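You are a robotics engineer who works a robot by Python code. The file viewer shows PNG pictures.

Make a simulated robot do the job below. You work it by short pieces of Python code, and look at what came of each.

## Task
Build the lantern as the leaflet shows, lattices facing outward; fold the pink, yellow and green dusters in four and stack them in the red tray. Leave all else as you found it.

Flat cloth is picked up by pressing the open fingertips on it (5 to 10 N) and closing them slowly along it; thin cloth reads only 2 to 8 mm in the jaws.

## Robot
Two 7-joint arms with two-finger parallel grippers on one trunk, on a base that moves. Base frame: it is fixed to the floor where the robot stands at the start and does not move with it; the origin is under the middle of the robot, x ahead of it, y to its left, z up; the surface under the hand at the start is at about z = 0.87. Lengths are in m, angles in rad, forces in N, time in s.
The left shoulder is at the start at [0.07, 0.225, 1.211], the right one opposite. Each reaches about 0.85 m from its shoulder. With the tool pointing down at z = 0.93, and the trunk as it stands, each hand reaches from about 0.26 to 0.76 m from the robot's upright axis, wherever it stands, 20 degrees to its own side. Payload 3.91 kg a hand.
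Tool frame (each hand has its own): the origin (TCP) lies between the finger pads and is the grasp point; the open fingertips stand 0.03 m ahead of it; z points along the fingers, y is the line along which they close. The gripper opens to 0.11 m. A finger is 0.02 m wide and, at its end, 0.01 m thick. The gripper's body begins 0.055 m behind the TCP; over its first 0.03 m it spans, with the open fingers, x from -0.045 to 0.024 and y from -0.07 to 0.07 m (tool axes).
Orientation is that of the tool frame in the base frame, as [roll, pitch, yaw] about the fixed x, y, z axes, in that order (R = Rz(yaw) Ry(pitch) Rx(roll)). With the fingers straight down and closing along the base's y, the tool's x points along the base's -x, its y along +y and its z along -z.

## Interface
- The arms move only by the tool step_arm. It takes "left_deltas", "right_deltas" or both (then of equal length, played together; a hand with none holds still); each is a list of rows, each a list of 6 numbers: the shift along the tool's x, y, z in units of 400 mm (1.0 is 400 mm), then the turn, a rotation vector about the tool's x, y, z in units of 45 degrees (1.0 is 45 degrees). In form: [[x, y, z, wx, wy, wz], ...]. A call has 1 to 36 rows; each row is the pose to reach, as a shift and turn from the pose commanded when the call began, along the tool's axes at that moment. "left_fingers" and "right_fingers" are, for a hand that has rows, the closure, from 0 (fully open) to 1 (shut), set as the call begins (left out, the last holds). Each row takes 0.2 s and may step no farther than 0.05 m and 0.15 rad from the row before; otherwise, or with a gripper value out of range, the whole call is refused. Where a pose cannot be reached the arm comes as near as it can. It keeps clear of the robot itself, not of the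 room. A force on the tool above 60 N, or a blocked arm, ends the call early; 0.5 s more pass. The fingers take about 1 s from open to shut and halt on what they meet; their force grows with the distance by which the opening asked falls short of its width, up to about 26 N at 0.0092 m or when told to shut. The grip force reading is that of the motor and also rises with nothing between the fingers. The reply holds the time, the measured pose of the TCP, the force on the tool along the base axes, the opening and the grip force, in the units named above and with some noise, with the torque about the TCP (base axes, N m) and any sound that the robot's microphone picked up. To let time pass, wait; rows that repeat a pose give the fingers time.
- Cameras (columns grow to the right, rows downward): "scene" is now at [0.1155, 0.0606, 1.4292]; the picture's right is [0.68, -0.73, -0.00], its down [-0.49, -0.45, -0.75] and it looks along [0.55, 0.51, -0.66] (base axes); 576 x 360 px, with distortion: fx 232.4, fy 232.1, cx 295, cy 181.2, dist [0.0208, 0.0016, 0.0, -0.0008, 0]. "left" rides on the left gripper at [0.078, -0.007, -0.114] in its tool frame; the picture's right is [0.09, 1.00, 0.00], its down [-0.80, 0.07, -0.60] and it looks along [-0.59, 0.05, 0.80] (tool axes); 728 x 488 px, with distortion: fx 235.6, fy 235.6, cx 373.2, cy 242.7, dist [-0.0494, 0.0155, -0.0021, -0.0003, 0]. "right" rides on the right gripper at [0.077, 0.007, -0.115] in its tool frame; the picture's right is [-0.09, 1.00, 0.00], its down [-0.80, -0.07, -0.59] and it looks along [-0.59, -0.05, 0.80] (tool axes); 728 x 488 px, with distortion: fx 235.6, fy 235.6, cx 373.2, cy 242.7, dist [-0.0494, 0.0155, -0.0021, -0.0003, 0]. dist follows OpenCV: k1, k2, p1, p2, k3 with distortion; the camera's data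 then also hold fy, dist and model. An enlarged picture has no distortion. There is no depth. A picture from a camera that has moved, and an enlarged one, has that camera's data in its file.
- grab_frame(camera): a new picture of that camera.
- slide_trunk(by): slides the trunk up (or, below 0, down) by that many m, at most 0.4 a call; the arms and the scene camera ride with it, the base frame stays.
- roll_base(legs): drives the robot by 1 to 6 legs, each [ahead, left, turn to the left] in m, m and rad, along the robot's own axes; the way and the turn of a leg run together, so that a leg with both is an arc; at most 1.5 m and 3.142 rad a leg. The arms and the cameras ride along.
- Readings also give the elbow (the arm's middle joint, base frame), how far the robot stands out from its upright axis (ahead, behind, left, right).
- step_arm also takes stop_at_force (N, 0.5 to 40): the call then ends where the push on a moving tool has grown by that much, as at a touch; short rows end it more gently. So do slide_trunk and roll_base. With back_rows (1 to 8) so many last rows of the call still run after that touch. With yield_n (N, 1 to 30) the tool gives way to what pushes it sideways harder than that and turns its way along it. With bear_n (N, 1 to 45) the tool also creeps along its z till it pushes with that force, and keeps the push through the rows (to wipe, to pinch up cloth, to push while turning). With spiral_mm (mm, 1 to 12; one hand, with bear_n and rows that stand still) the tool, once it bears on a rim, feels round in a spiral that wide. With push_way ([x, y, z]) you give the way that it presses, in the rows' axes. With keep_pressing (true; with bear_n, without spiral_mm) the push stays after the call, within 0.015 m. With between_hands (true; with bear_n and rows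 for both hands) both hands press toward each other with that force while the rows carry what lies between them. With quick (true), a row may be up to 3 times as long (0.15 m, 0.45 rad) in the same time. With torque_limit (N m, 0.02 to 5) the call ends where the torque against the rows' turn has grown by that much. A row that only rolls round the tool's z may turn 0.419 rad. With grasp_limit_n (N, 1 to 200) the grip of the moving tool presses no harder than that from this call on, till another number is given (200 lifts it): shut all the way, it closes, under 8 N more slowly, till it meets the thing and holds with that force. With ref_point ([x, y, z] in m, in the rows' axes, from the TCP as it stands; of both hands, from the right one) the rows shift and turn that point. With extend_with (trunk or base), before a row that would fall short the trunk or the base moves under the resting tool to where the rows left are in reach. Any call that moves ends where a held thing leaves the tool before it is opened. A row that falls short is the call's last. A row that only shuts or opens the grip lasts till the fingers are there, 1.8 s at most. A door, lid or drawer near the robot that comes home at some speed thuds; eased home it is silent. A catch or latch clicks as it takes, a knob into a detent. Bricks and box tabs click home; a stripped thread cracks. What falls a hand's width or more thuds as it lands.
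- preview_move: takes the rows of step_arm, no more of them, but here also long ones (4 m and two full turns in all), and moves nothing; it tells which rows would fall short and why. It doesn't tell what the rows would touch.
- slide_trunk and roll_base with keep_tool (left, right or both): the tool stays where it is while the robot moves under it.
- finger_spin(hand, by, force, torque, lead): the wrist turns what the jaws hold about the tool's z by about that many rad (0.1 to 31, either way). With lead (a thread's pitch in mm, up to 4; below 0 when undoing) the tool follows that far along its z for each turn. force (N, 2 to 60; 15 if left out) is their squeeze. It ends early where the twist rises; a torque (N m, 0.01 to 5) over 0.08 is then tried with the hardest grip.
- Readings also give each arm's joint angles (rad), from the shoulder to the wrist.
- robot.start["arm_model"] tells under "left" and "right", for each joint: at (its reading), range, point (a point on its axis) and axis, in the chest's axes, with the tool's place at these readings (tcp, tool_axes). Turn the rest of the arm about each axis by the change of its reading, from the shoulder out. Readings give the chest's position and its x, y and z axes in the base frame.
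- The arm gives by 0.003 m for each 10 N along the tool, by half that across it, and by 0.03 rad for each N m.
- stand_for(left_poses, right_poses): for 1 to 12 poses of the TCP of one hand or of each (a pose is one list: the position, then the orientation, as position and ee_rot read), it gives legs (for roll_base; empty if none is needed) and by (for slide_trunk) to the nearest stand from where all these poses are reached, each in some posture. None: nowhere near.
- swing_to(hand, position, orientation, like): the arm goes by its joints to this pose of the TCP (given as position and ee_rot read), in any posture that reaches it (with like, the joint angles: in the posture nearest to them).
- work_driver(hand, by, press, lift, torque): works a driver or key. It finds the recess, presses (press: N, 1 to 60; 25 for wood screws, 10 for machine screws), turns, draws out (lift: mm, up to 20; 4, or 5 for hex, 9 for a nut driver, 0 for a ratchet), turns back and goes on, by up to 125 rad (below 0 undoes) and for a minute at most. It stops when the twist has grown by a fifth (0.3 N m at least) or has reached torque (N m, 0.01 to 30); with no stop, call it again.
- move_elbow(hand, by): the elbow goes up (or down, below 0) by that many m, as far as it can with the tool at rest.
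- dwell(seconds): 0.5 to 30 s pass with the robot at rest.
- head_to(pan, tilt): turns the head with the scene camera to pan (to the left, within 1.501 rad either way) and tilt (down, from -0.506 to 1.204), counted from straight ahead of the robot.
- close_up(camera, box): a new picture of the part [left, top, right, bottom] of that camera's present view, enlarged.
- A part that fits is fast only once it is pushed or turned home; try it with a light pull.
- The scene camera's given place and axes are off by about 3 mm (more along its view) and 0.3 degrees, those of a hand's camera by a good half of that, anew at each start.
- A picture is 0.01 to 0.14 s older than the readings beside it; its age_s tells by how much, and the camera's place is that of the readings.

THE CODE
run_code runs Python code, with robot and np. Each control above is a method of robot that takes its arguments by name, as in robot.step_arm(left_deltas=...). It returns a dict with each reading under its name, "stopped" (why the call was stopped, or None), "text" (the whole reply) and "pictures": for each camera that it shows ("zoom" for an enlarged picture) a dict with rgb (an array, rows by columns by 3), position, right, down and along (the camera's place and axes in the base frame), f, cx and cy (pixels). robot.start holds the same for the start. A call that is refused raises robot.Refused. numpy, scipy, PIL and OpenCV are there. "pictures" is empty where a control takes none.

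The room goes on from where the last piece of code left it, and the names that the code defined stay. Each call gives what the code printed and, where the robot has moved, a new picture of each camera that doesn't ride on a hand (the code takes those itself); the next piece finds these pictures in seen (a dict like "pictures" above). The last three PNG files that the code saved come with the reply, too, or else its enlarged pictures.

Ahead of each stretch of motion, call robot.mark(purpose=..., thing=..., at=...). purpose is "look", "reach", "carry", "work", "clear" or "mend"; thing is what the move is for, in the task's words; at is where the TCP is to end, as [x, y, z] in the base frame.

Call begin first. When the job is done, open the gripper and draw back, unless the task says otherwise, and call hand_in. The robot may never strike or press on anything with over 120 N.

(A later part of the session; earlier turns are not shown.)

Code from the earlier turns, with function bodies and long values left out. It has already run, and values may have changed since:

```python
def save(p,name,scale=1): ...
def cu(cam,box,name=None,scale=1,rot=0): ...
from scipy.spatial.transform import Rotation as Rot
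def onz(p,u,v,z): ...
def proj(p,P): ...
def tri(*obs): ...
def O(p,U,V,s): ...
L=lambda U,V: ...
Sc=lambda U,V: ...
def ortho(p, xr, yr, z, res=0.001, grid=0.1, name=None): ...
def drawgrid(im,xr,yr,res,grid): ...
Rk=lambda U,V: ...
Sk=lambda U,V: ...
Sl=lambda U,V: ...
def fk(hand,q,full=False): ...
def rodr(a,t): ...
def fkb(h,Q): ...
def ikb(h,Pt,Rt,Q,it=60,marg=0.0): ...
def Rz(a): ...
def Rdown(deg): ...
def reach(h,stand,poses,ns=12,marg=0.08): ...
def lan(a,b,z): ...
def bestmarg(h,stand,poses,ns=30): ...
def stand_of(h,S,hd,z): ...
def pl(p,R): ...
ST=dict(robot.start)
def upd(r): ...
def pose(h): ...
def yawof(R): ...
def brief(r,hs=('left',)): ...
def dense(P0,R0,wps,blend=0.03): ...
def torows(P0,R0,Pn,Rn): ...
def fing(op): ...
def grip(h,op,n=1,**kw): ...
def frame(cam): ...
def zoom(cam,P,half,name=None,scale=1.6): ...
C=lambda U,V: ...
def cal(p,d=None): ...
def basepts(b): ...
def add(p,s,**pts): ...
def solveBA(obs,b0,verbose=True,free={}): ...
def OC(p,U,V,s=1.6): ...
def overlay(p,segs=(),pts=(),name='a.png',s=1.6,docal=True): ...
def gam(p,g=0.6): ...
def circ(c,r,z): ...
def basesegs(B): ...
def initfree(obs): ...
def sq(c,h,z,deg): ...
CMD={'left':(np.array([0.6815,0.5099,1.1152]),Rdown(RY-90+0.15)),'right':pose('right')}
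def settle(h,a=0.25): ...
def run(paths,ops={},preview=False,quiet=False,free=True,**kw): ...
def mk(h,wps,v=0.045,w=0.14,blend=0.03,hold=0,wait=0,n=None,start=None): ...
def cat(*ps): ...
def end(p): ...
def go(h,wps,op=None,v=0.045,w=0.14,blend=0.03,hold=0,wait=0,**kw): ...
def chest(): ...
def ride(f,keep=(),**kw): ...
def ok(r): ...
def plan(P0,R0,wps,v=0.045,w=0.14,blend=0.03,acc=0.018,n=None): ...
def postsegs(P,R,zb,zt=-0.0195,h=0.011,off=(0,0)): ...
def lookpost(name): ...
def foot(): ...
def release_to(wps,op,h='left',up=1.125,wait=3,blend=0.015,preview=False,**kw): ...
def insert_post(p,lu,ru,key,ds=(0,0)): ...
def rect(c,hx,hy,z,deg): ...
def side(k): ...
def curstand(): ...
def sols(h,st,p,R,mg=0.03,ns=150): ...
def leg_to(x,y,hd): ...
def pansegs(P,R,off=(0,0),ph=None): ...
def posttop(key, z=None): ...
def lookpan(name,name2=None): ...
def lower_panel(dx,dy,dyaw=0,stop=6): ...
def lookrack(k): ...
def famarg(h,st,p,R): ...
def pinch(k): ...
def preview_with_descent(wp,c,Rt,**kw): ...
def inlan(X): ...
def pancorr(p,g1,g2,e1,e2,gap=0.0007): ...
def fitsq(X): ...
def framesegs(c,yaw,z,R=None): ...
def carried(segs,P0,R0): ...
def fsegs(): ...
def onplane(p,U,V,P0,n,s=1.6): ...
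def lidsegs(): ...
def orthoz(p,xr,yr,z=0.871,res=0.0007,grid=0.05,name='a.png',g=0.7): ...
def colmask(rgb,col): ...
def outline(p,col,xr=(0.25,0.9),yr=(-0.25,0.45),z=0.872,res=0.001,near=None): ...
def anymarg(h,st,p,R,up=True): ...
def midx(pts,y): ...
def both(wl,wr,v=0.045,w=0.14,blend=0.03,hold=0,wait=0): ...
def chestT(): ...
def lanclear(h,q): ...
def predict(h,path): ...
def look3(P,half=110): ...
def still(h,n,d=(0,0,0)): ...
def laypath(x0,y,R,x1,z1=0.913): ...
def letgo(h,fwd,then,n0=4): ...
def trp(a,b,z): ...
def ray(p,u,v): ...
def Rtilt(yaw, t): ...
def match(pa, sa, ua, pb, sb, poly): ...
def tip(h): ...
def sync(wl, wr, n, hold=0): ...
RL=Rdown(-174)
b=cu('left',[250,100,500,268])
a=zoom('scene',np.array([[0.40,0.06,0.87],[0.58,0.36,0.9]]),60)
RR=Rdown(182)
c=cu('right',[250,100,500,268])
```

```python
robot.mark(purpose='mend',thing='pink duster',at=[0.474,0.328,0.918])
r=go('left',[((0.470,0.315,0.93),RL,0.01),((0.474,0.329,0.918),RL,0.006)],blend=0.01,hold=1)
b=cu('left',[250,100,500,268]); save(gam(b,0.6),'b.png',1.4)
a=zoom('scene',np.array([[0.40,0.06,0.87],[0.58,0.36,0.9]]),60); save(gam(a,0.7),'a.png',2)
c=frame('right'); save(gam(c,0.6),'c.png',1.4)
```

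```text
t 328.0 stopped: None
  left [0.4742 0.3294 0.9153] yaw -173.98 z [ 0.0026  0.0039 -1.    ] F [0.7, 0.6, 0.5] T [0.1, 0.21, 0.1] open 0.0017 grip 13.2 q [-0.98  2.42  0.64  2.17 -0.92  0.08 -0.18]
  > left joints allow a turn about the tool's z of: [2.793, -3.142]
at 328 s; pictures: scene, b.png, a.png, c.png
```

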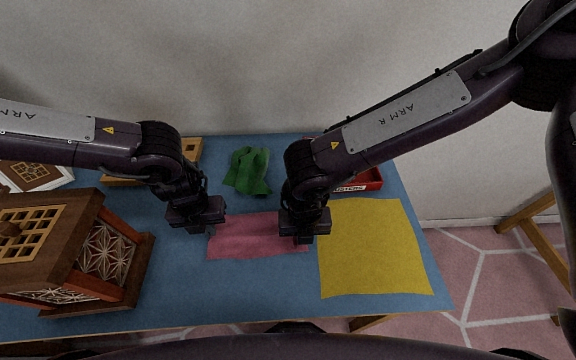

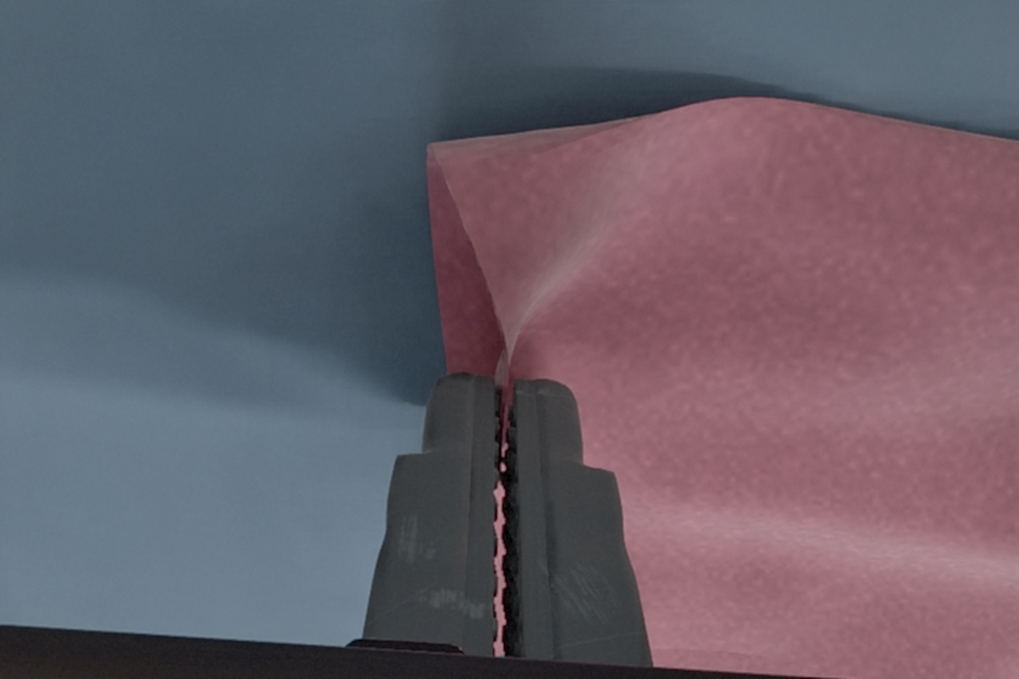

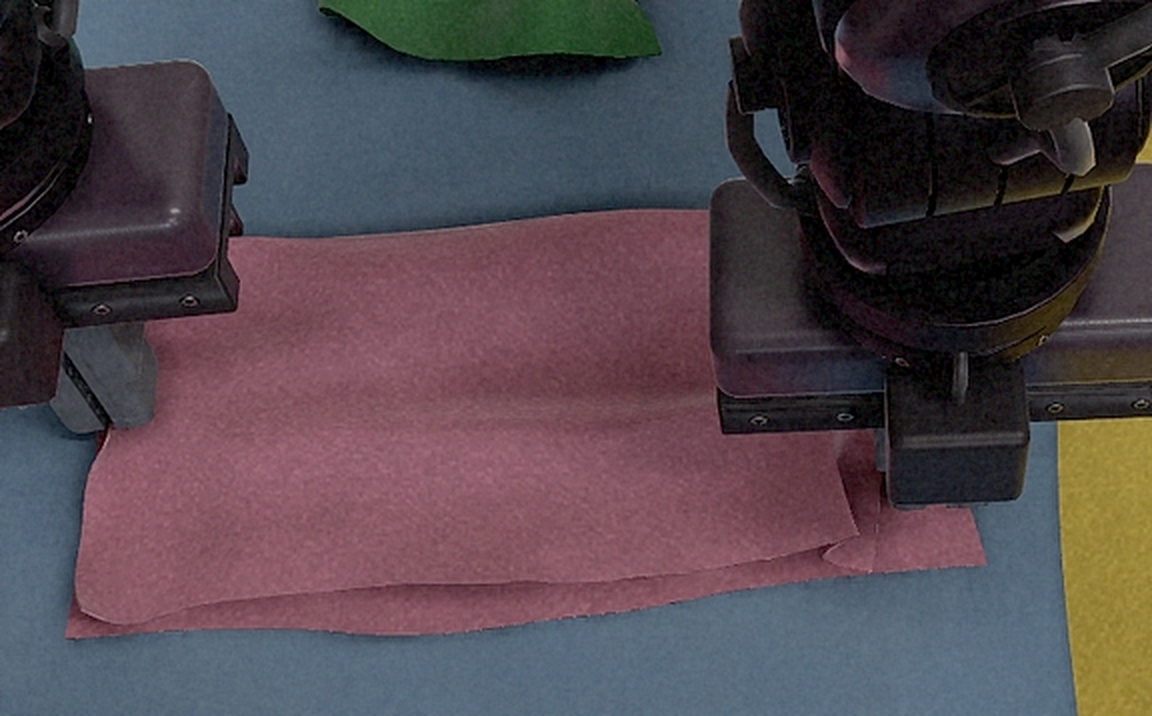

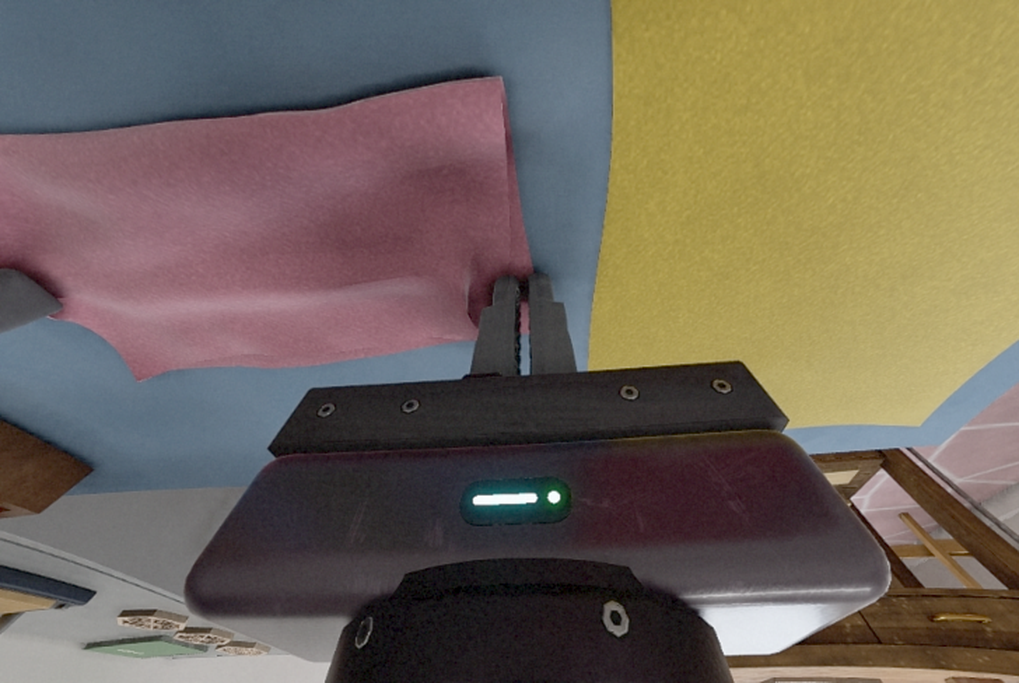

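```python
P,R=CMD['left']; RL=Rdown(-175)
a_=(np.array([P+np.array([0,0.004,0.002])*t for t in (0.2,0.6,1,1)]),np.array([R]*4))
pl_=cat(a_,mk('left',[(P+[0,0.004,0.022],R,0.015),((0.466,0.310,0.937),RL,0.015)],blend=0.01,start=end(a_)))
Pr,Rr_=CMD['right']
pr_=mk('right',[(Pr+[0,-0.003,0.04],Rr_,0.02),((0.47,-0.07,1.0),Rdown(185))],blend=0.02,wait=2)
paths={'left':pl_,'right':pr_}
robot.mark(purpose='reach',thing='pink duster',at=[0.466,0.310,0.937])
r=run(paths,{'left':0.036},grasp_limit_n=200)
b=frame('left'); save(gam(b,0.6),'b.png',1.4)
a=zoom('scene',np.array([[0.40,0.06,0.87],[0.58,0.36,0.9]]),60); save(gam(a,0.7),'a.png',2)
_=orthoz(b,(0.38,0.56),(0.22,0.38),z=0.874,res=0.0003,grid=0.02,name='c.png',g=0.6)
```

```text
t 331.7 stopped: None
  left [0.4664 0.3103 0.9349] yaw -174.90 z [ 0.002   0.0006 -1.    ] F [-1.0, -0.5, 0.7] T [0.17, -0.05, 0.2] open 0.0357 grip 0.1 q [-0.95  2.44  0.7   2.22 -0.96  0.12 -0.13]
  right [ 0.4699 -0.0705  0.9985] yaw -175.02 z [ 0.0021 -0.0014 -1.    ] F [-1.4, -0.3, -0.7] T [0.08, 0.06, -0.05] open 0.0041 grip 0.1 q [ 2.25  0.79 -2.25  2.24 -1.16  0.26 -0.32]
  > left joints allow a turn about the tool's z of: [2.793, -3.142]
  > right joints allow a turn about the tool's z of: [3.316, -2.618]
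at 332 s; pictures: scene, b.png, a.png, c.png
```

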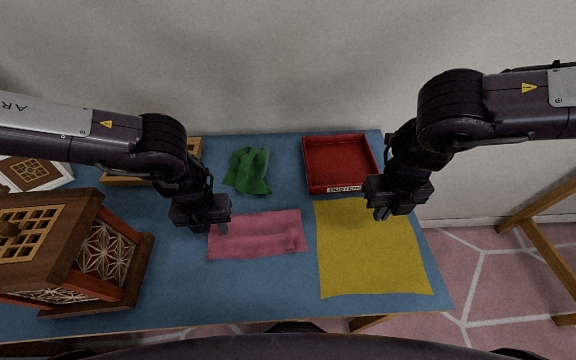

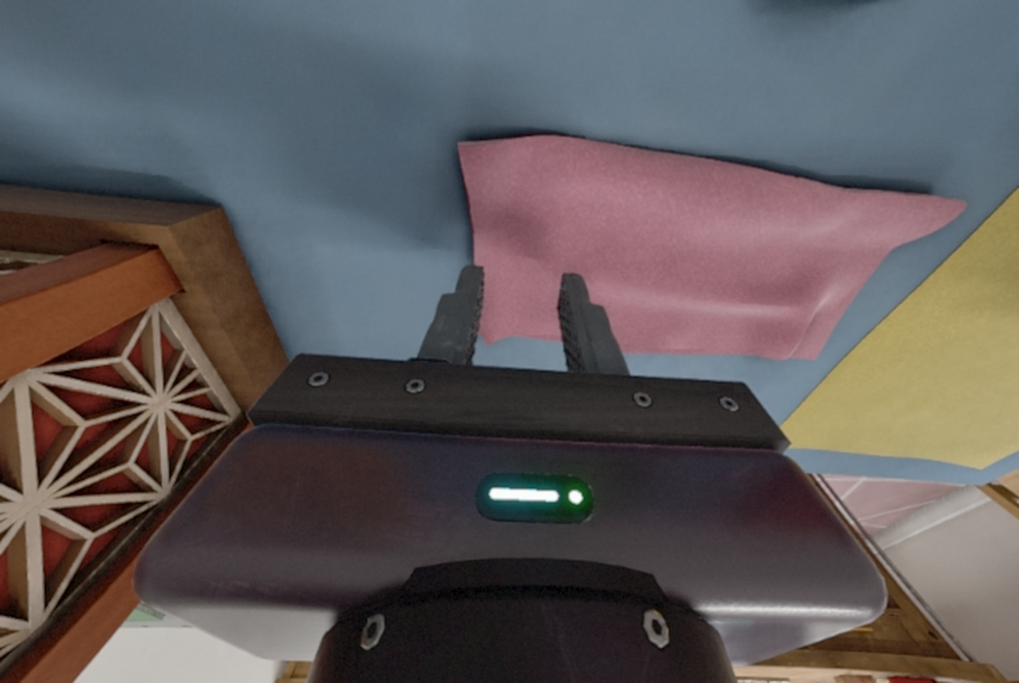

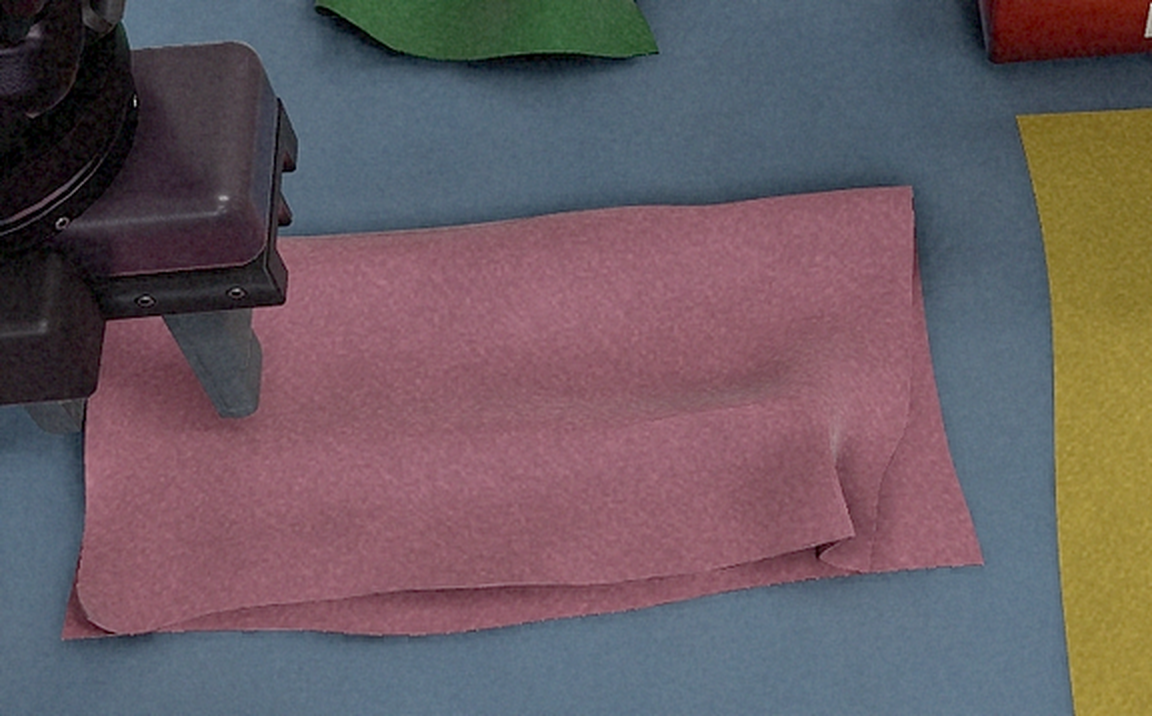

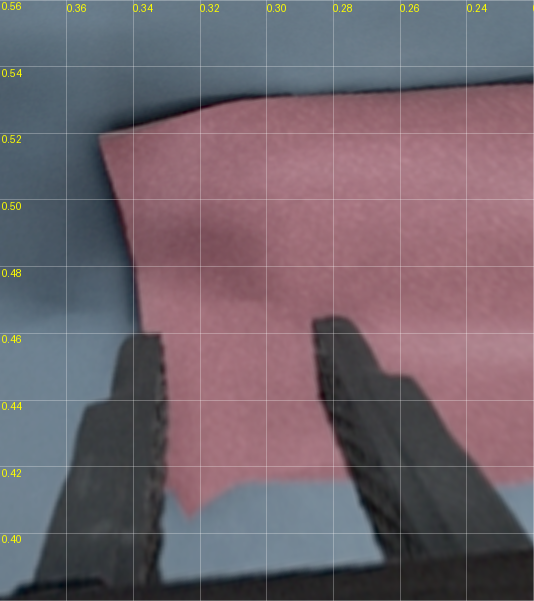

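```python
def press(hs,d=0.009,n=6,f=7):
    r=run({h:still(h,n,(0,0,-d)) for h in hs},bear_n=f,keep_pressing=True)
    for k in range(3):
        if min(ST[h+'_contact_force'][2] for h in hs)>f-2.5: break
        r=run({h:still(h,3) for h in hs},bear_n=f,keep_pressing=True)
    return r
RL=Rdown(-173)
robot.mark(purpose='reach',thing='pink duster',at=[0.462,0.306,0.902])
r=go('left',[((0.462,0.306,0.913),RL,0.015)])
press(['left'])
b=cu('left',[250,100,500,268]); save(gam(b,0.6),'c.png',1.4)
r=run({'left':still('left',6)},{'left':0.0},bear_n=7,grasp_limit_n=14)
b=cu('left',[250,100,500,268]); save(gam(b,0.6),'b.png',1.4)
a=zoom('scene',np.array([[0.40,0.06,0.87],[0.58,0.36,0.9]]),60); save(gam(a,0.7),'a.png',2)
```

```text
t 332.7 stopped: None
  left [0.4621 0.3064 0.9113] yaw -173.12 z [-0.0002  0.0016 -1.    ] F [0.8, -0.9, 0.9] T [0.22, 0.13, 0.11] open 0.0357 grip 0.0 q [-1.02  2.47  0.69  2.2  -0.92  0.06 -0.09]
  > left joints allow a turn about the tool's z of: [2.967, -3.142]
t 334.1 stopped: None
  left [0.4617 0.3063 0.9018] yaw -173.18 z [-0.0007  0.0056 -1.    ] F [0.4, 0.2, 4.9] T [0.41, 0.16, 0.21] open 0.0357 grip 0.3 q [-1.05  2.48  0.68  2.18 -0.9   0.04 -0.09]
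  > left joints allow a turn about the tool's z of: [2.793, -3.142]
t 337.3 stopped: None
  left [0.4617 0.3066 0.9018] yaw -172.90 z [ 0.0033  0.006  -1.    ] F [-0.2, 0.5, 8.4] T [0.24, 0.14, 0.19] open 0.002 grip 13.9 q [-1.05  2.48  0.68  2.19 -0.9   0.03 -0.09]
  > left joints allow a turn about the tool's z of: [2.793, -3.142]
at 337 s; pictures: scene, c.png, b.png, a.png
```

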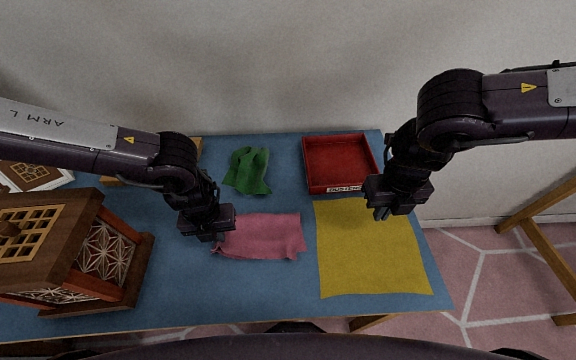

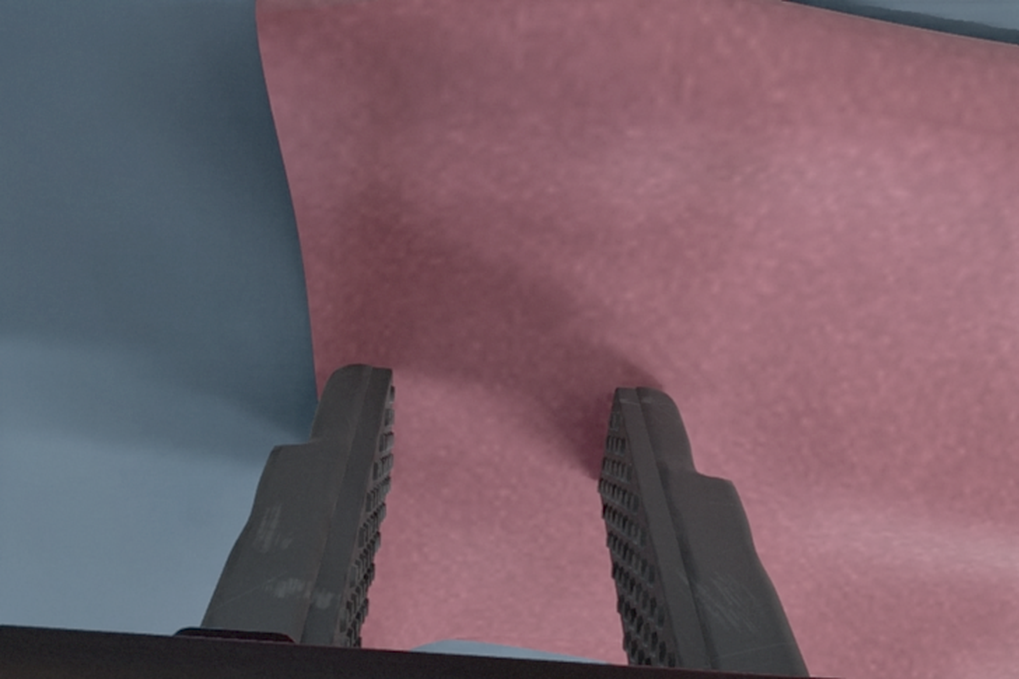

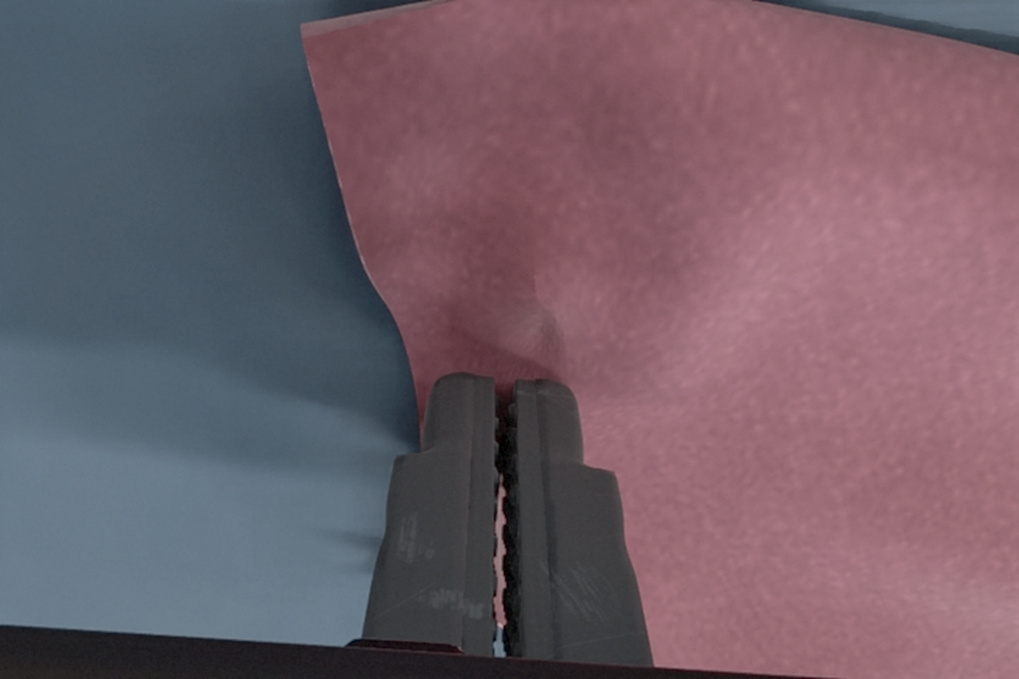

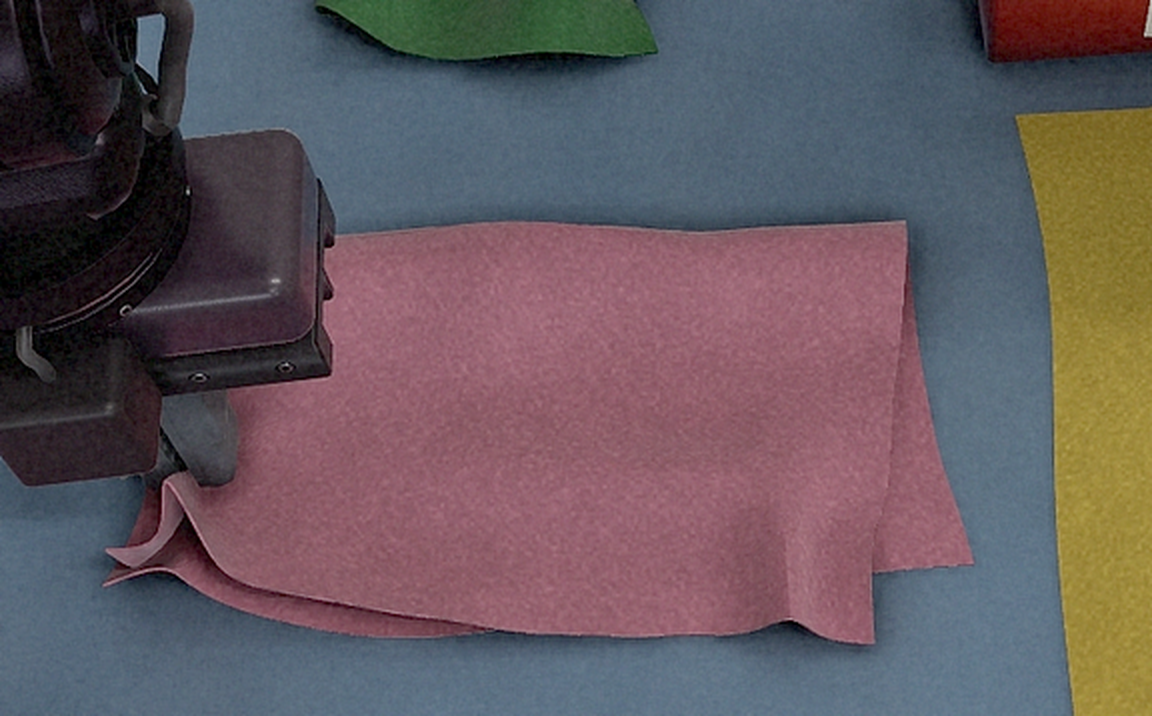

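```python
robot.mark(purpose='work',thing='pink duster',at=[0.462,0.292,0.945])
r=go('left',[((0.462,0.303,0.922),RL,0.012),((0.462,0.292,0.945),RL,0.012)],blend=0.01)
b=cu('left',[200,60,550,295]); save(gam(b,0.6),'b.png',1.4)
a=zoom('scene',np.array([[0.40,0.06,0.87],[0.58,0.36,0.9]]),60); save(gam(a,0.7),'a.png',2)
_=orthoz(a,(0.37,0.57),(0.05,0.36),z=0.875,res=0.0003,name='c.png')
```

```text
t 338.9 stopped: None
  left [0.4619 0.2921 0.9427] yaw -172.90 z [ 0.0028  0.002  -1.    ] F [0.4, -1.2, 0.5] T [0.26, 0.33, 0.04] open 0.002 grip 12.9 q [-0.95  2.49  0.74  2.24 -0.96  0.14 -0.02]
  > left joints allow a turn about the tool's z of: [2.967, -2.967]
at 339 s; pictures: scene, b.png, a.png, c.png
```

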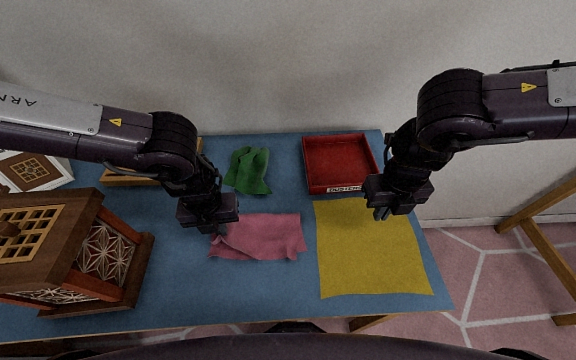

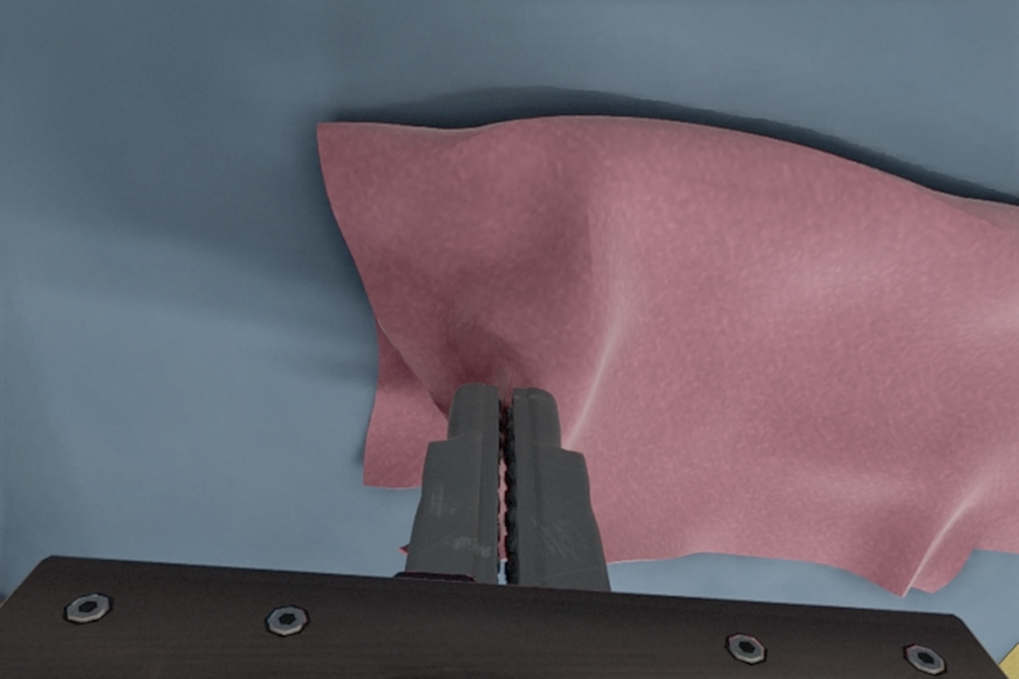

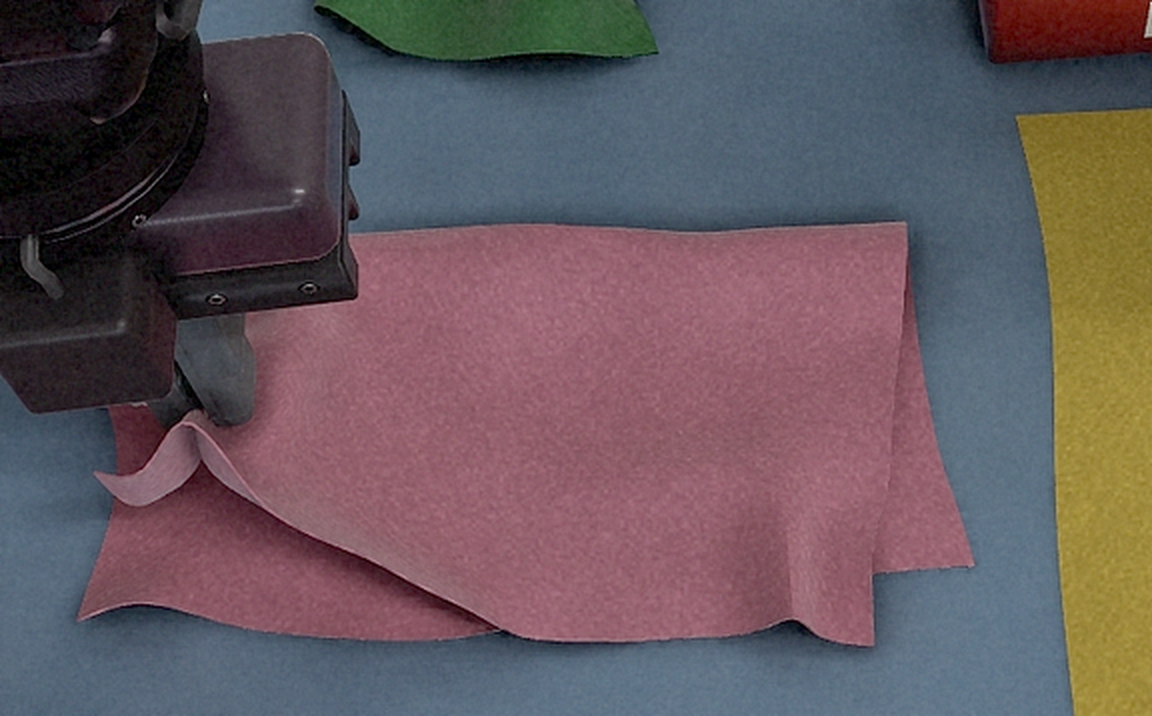

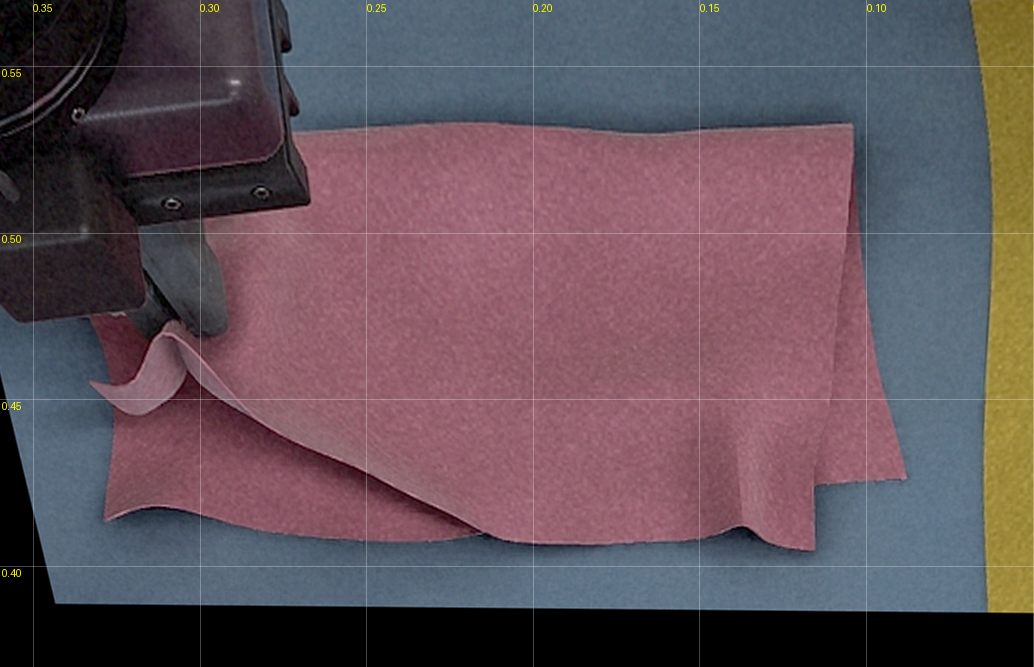

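```python
robot.mark(purpose='mend',thing='pink duster',at=[0.461,0.304,0.903])
r=go('left',[((0.461,0.303,0.922),RL,0.012),((0.461,0.304,0.9035),RL,0.008)],blend=0.01)
r=run({'left':still('left',4)},{'left':0.038},grasp_limit_n=7.5)
r=go('left',[((0.461,0.305,0.918),RL,0.012),((0.463,0.313,0.93),RL,0.012)],blend=0.008)
b=frame('left'); save(gam(b,0.6),'b.png',1.4)
a=zoom('scene',np.array([[0.40,0.06,0.87],[0.58,0.36,0.9]]),60); save(gam(a,0.7),'a.png',2)
_=orthoz(b,(0.38,0.56),(0.22,0.38),z=0.874,res=0.0003,grid=0.02,name='c.png',g=0.6)
```

```text
t 340.3 stopped: None
  left [0.4609 0.3041 0.9021] yaw -172.90 z [ 0.0025  0.0039 -1.    ] F [1.7, 0.1, 1.3] T [-0.01, 0.27, 0.19] open 0.002 grip 12.3 q [-1.04  2.49  0.67  2.19 -0.89  0.04 -0.07]
  > left joints allow a turn about the tool's z of: [2.793, -3.142]
t 341.9 stopped: None
  left [0.4609 0.3038 0.902 ] yaw -172.90 z [ 0.0025  0.0039 -1.    ] F [1.7, -0.6, 1.8] T [0.01, 0.27, 0.19] open 0.0377 grip 0.1 q [-1.04  2.5   0.67  2.19 -0.89  0.04 -0.07]
  > left joints allow a turn about the tool's z of: [2.793, -3.142]
t 343.0 stopped: None
  left [0.4629 0.3135 0.9286] yaw -172.90 z [ 0.0004 -0.0036 -1.    ] F [0.4, -0.9, 0.7] T [0.27, 0.1, 0.08] open 0.038 grip 0.1 q [-0.96  2.43  0.68  2.22 -0.94  0.1  -0.1 ]
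  > left joints allow a turn about the tool's z of: [2.793, -3.142]
at 343 s; pictures: scene, b.png, a.png, c.png
```

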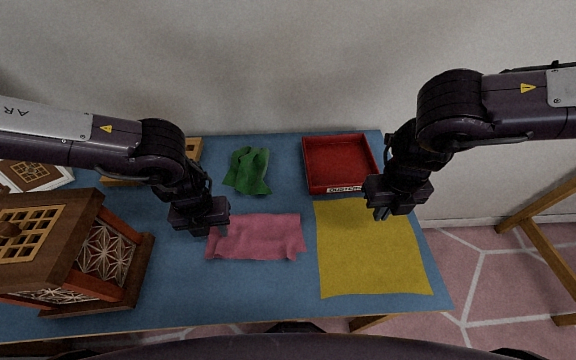

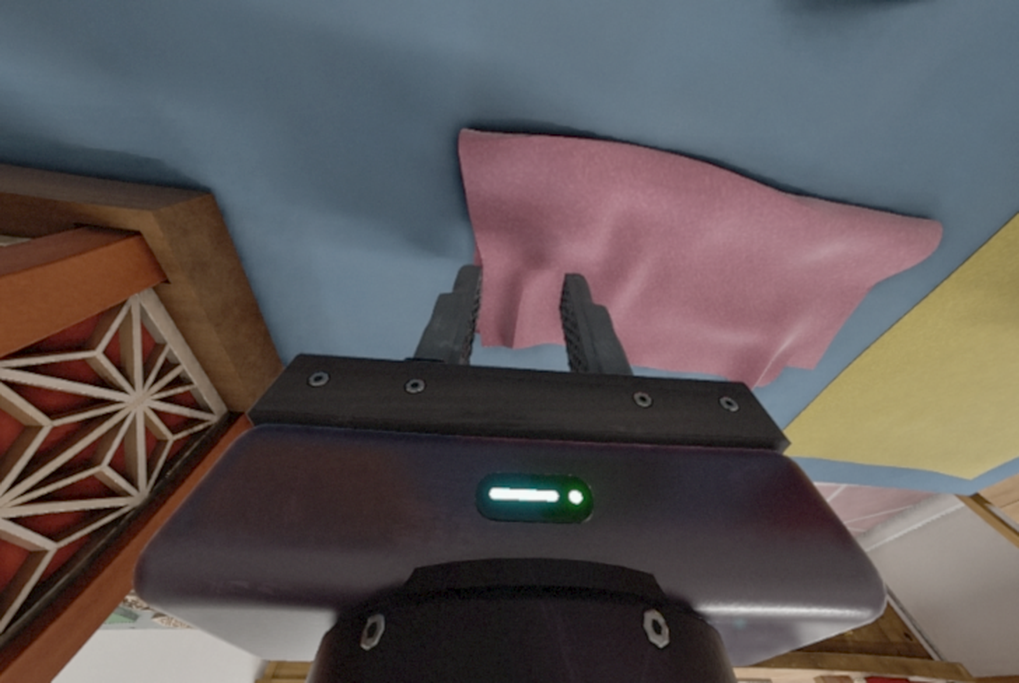

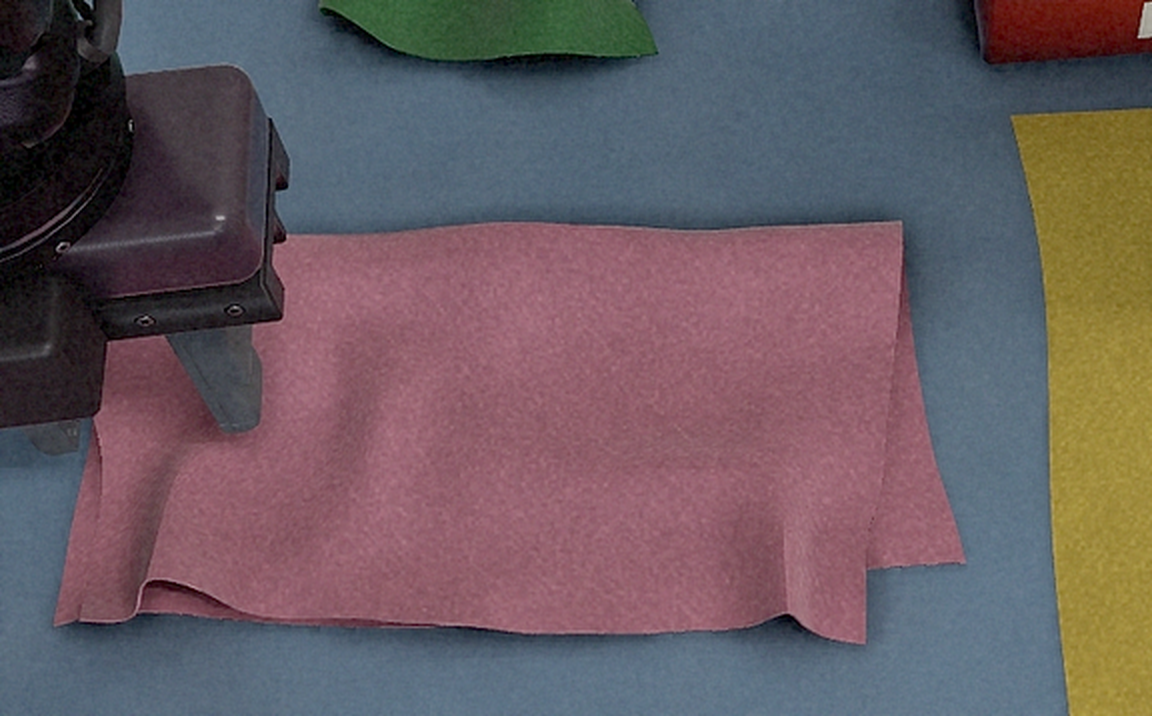

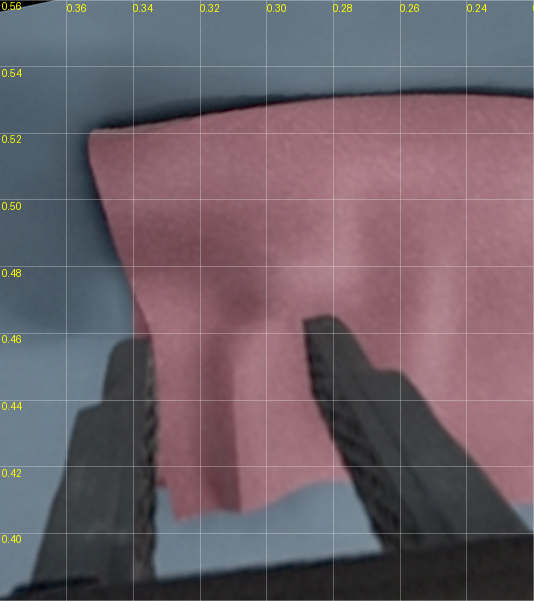

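```python
def Rx_(d): return Rot.from_rotvec([np.radians(d),0,0]).as_matrix()
RLp=Rz(np.radians(6))@Rx_(-2)@Rdown(180)
robot.mark(purpose='reach',thing='pink duster',at=[0.461,0.295,0.902])
r=go('left',[((0.461,0.3195,0.912),RLp,0.012)],op=0.052,wait=1)
press(['left'],f=8)
b=cu('left',[250,100,500,268]); save(gam(b,0.6),'c.png',1.4)
```

```text
t 344.7 stopped: None
  left [0.4607 0.3196 0.9112] yaw -174.10 z [ 0.0036 -0.0344 -0.9994] F [1.8, 0.2, -0.2] T [0.08, 0.37, 0.14] open 0.0519 grip 0.0 q [-0.99  2.4   0.64  2.22 -0.89  0.05 -0.18]
  > left joints allow a turn about the tool's z of: [2.793, -3.142]
t 346.0 stopped: None
  left [0.4609 0.3195 0.901 ] yaw -174.10 z [ 0.0028 -0.0274 -0.9996] F [-0.3, -0.2, 7.8] T [0.3, 0.17, 0.29] open 0.0519 grip 0.0 q [-1.02  2.41  0.63  2.2  -0.87  0.03 -0.18]
  > left joints allow a turn about the tool's z of: [2.793, -3.142]
at 346 s; pictures: scene, c.png
```

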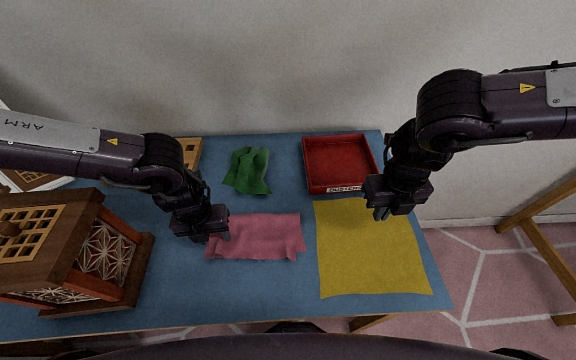

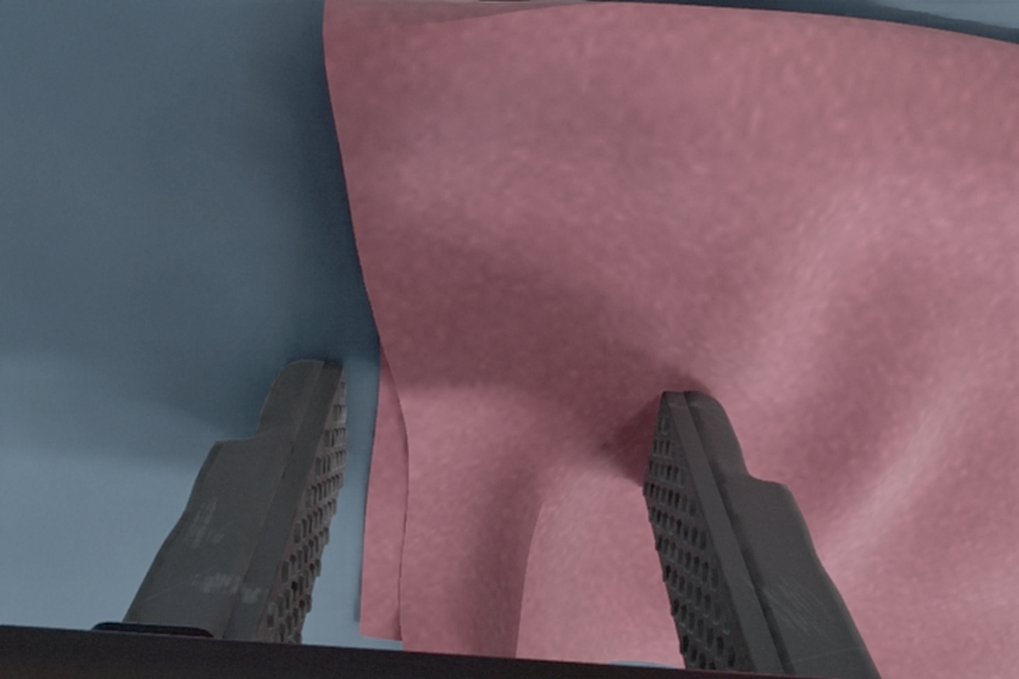

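```python
def sweepclose(h,w,sgn,n=9,tilt=3.0,hold=2,f=7,lim=7.5):
    # the finger on the tool's sgn*y side sweeps; the other stays put
    P,R=CMD[h]; tp=P+0.03*R[:,2]; yv=R[:,1]*sgn; yh=np.array([yv[0],yv[1],0]); yh/=np.linalg.norm(yh)
    ax=np.cross(yh,[0,0,-1.]); Ps=[];Rs=[]
    for i in range(1,n+1):
        t=i/n; Rk_=Rot.from_rotvec(ax*np.radians(tilt)*t**2).as_matrix()@R
        Ps.append(tp-yh*(w/2-0.003)*t-0.03*Rk_[:,2]); Rs.append(Rk_)
    Ps+=[Ps[-1]]*hold; Rs+=[Rs[-1]]*hold
    return (np.array(Ps),np.array(Rs))
print(CMD['left'][1][:,1])
sg=1 if CMD['left'][1][1,1]>0 else -1
pth=sweepclose('left',0.052,sg); print(pth[0][-1],pth[1][-1][:,2],pth[1][-1][:,1]*sg)
r=run({'left':pth},{'left':0.0},bear_n=7,grasp_limit_n=7.5)
b=cu('left',[250,100,500,268]); save(gam(b,0.6),'b.png',1.4)
a=zoom('scene',np.array([[0.40,0.06,0.87],[0.58,0.36,0.9]]),60); save(gam(a,0.7),'a.png',2)
```

```text
[ 0.104  -0.994   0.0348]
[0.4632 0.2982 0.9009] [ 0.0091 -0.0866 -0.9962] [-0.1037  0.9908 -0.0871]
t 349.0 stopped: None
  left [0.463  0.2993 0.9018] yaw -173.98 z [ 0.0062 -0.0783 -0.9969] F [0.3, 2.2, 6.1] T [0.33, -0.03, -0.01] open 0.0281 grip 1.5 q [-1.04  2.43  0.66  2.19 -0.84  0.04 -0.15]
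  > left joints allow a turn about the tool's z of: [2.793, -3.142]
at 349 s; pictures: scene, b.png, a.png
```

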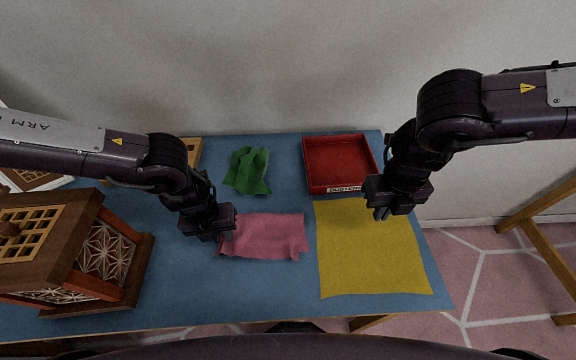

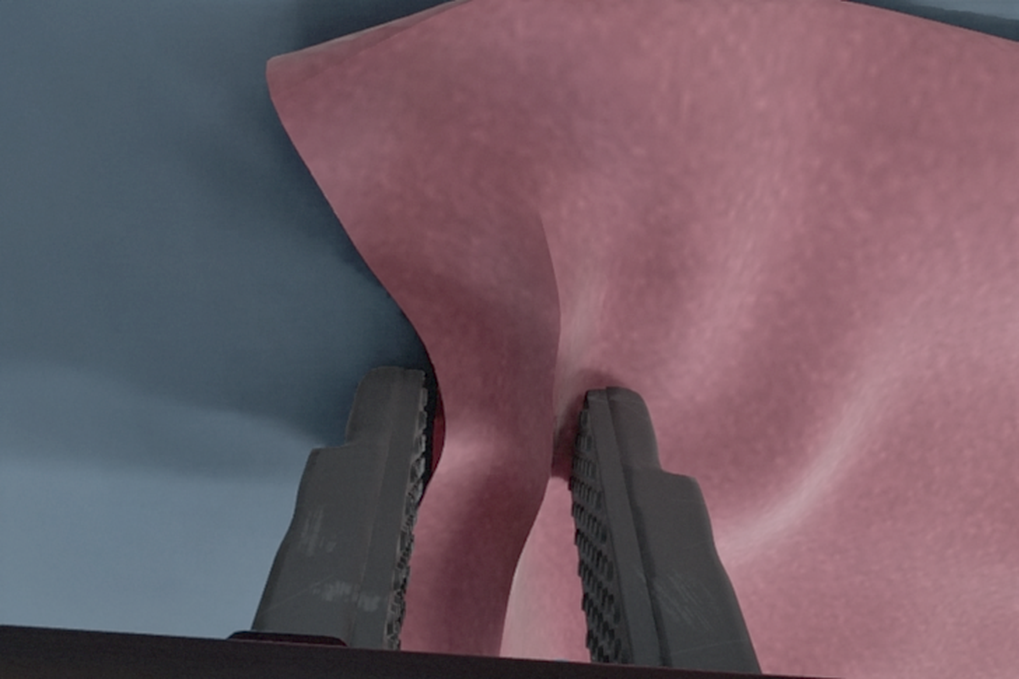

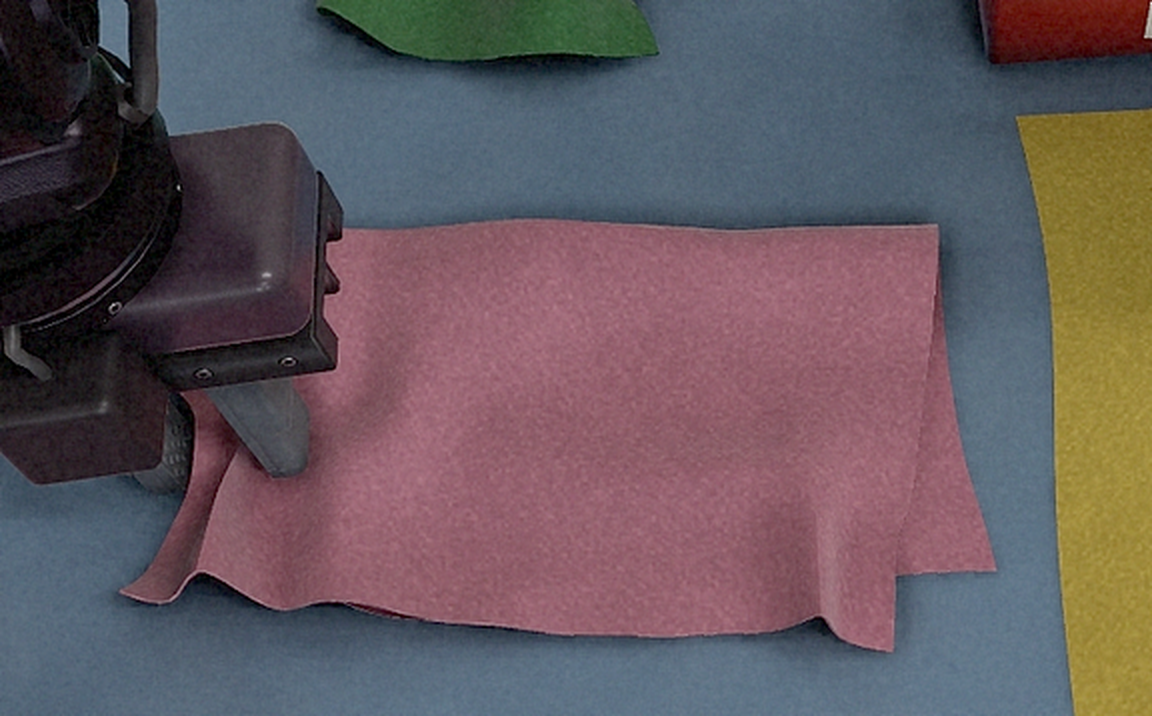

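```python
r=run({'left':still('left',6)},{'left':0.0},bear_n=7,grasp_limit_n=7.5)
b=cu('left',[250,100,500,268]); save(gam(b,0.6),'b.png',1.4)
a=zoom('scene',np.array([[0.40,0.06,0.87],[0.58,0.36,0.9]]),60); save(gam(a,0.7),'a.png',2)
```

```text
t 350.8 stopped: None
  left [0.4632 0.2982 0.9014] yaw -174.10 z [ 0.009  -0.087  -0.9962] F [-1.2, 0.7, 7.5] T [0.34, -0.1, 0.13] open 0.0128 grip 5.4 q [-1.04  2.42  0.66  2.19 -0.83  0.04 -0.16]
  > left joints allow a turn about the tool's z of: [2.793, -3.142]
at 351 s; pictures: scene, b.png, a.png
```

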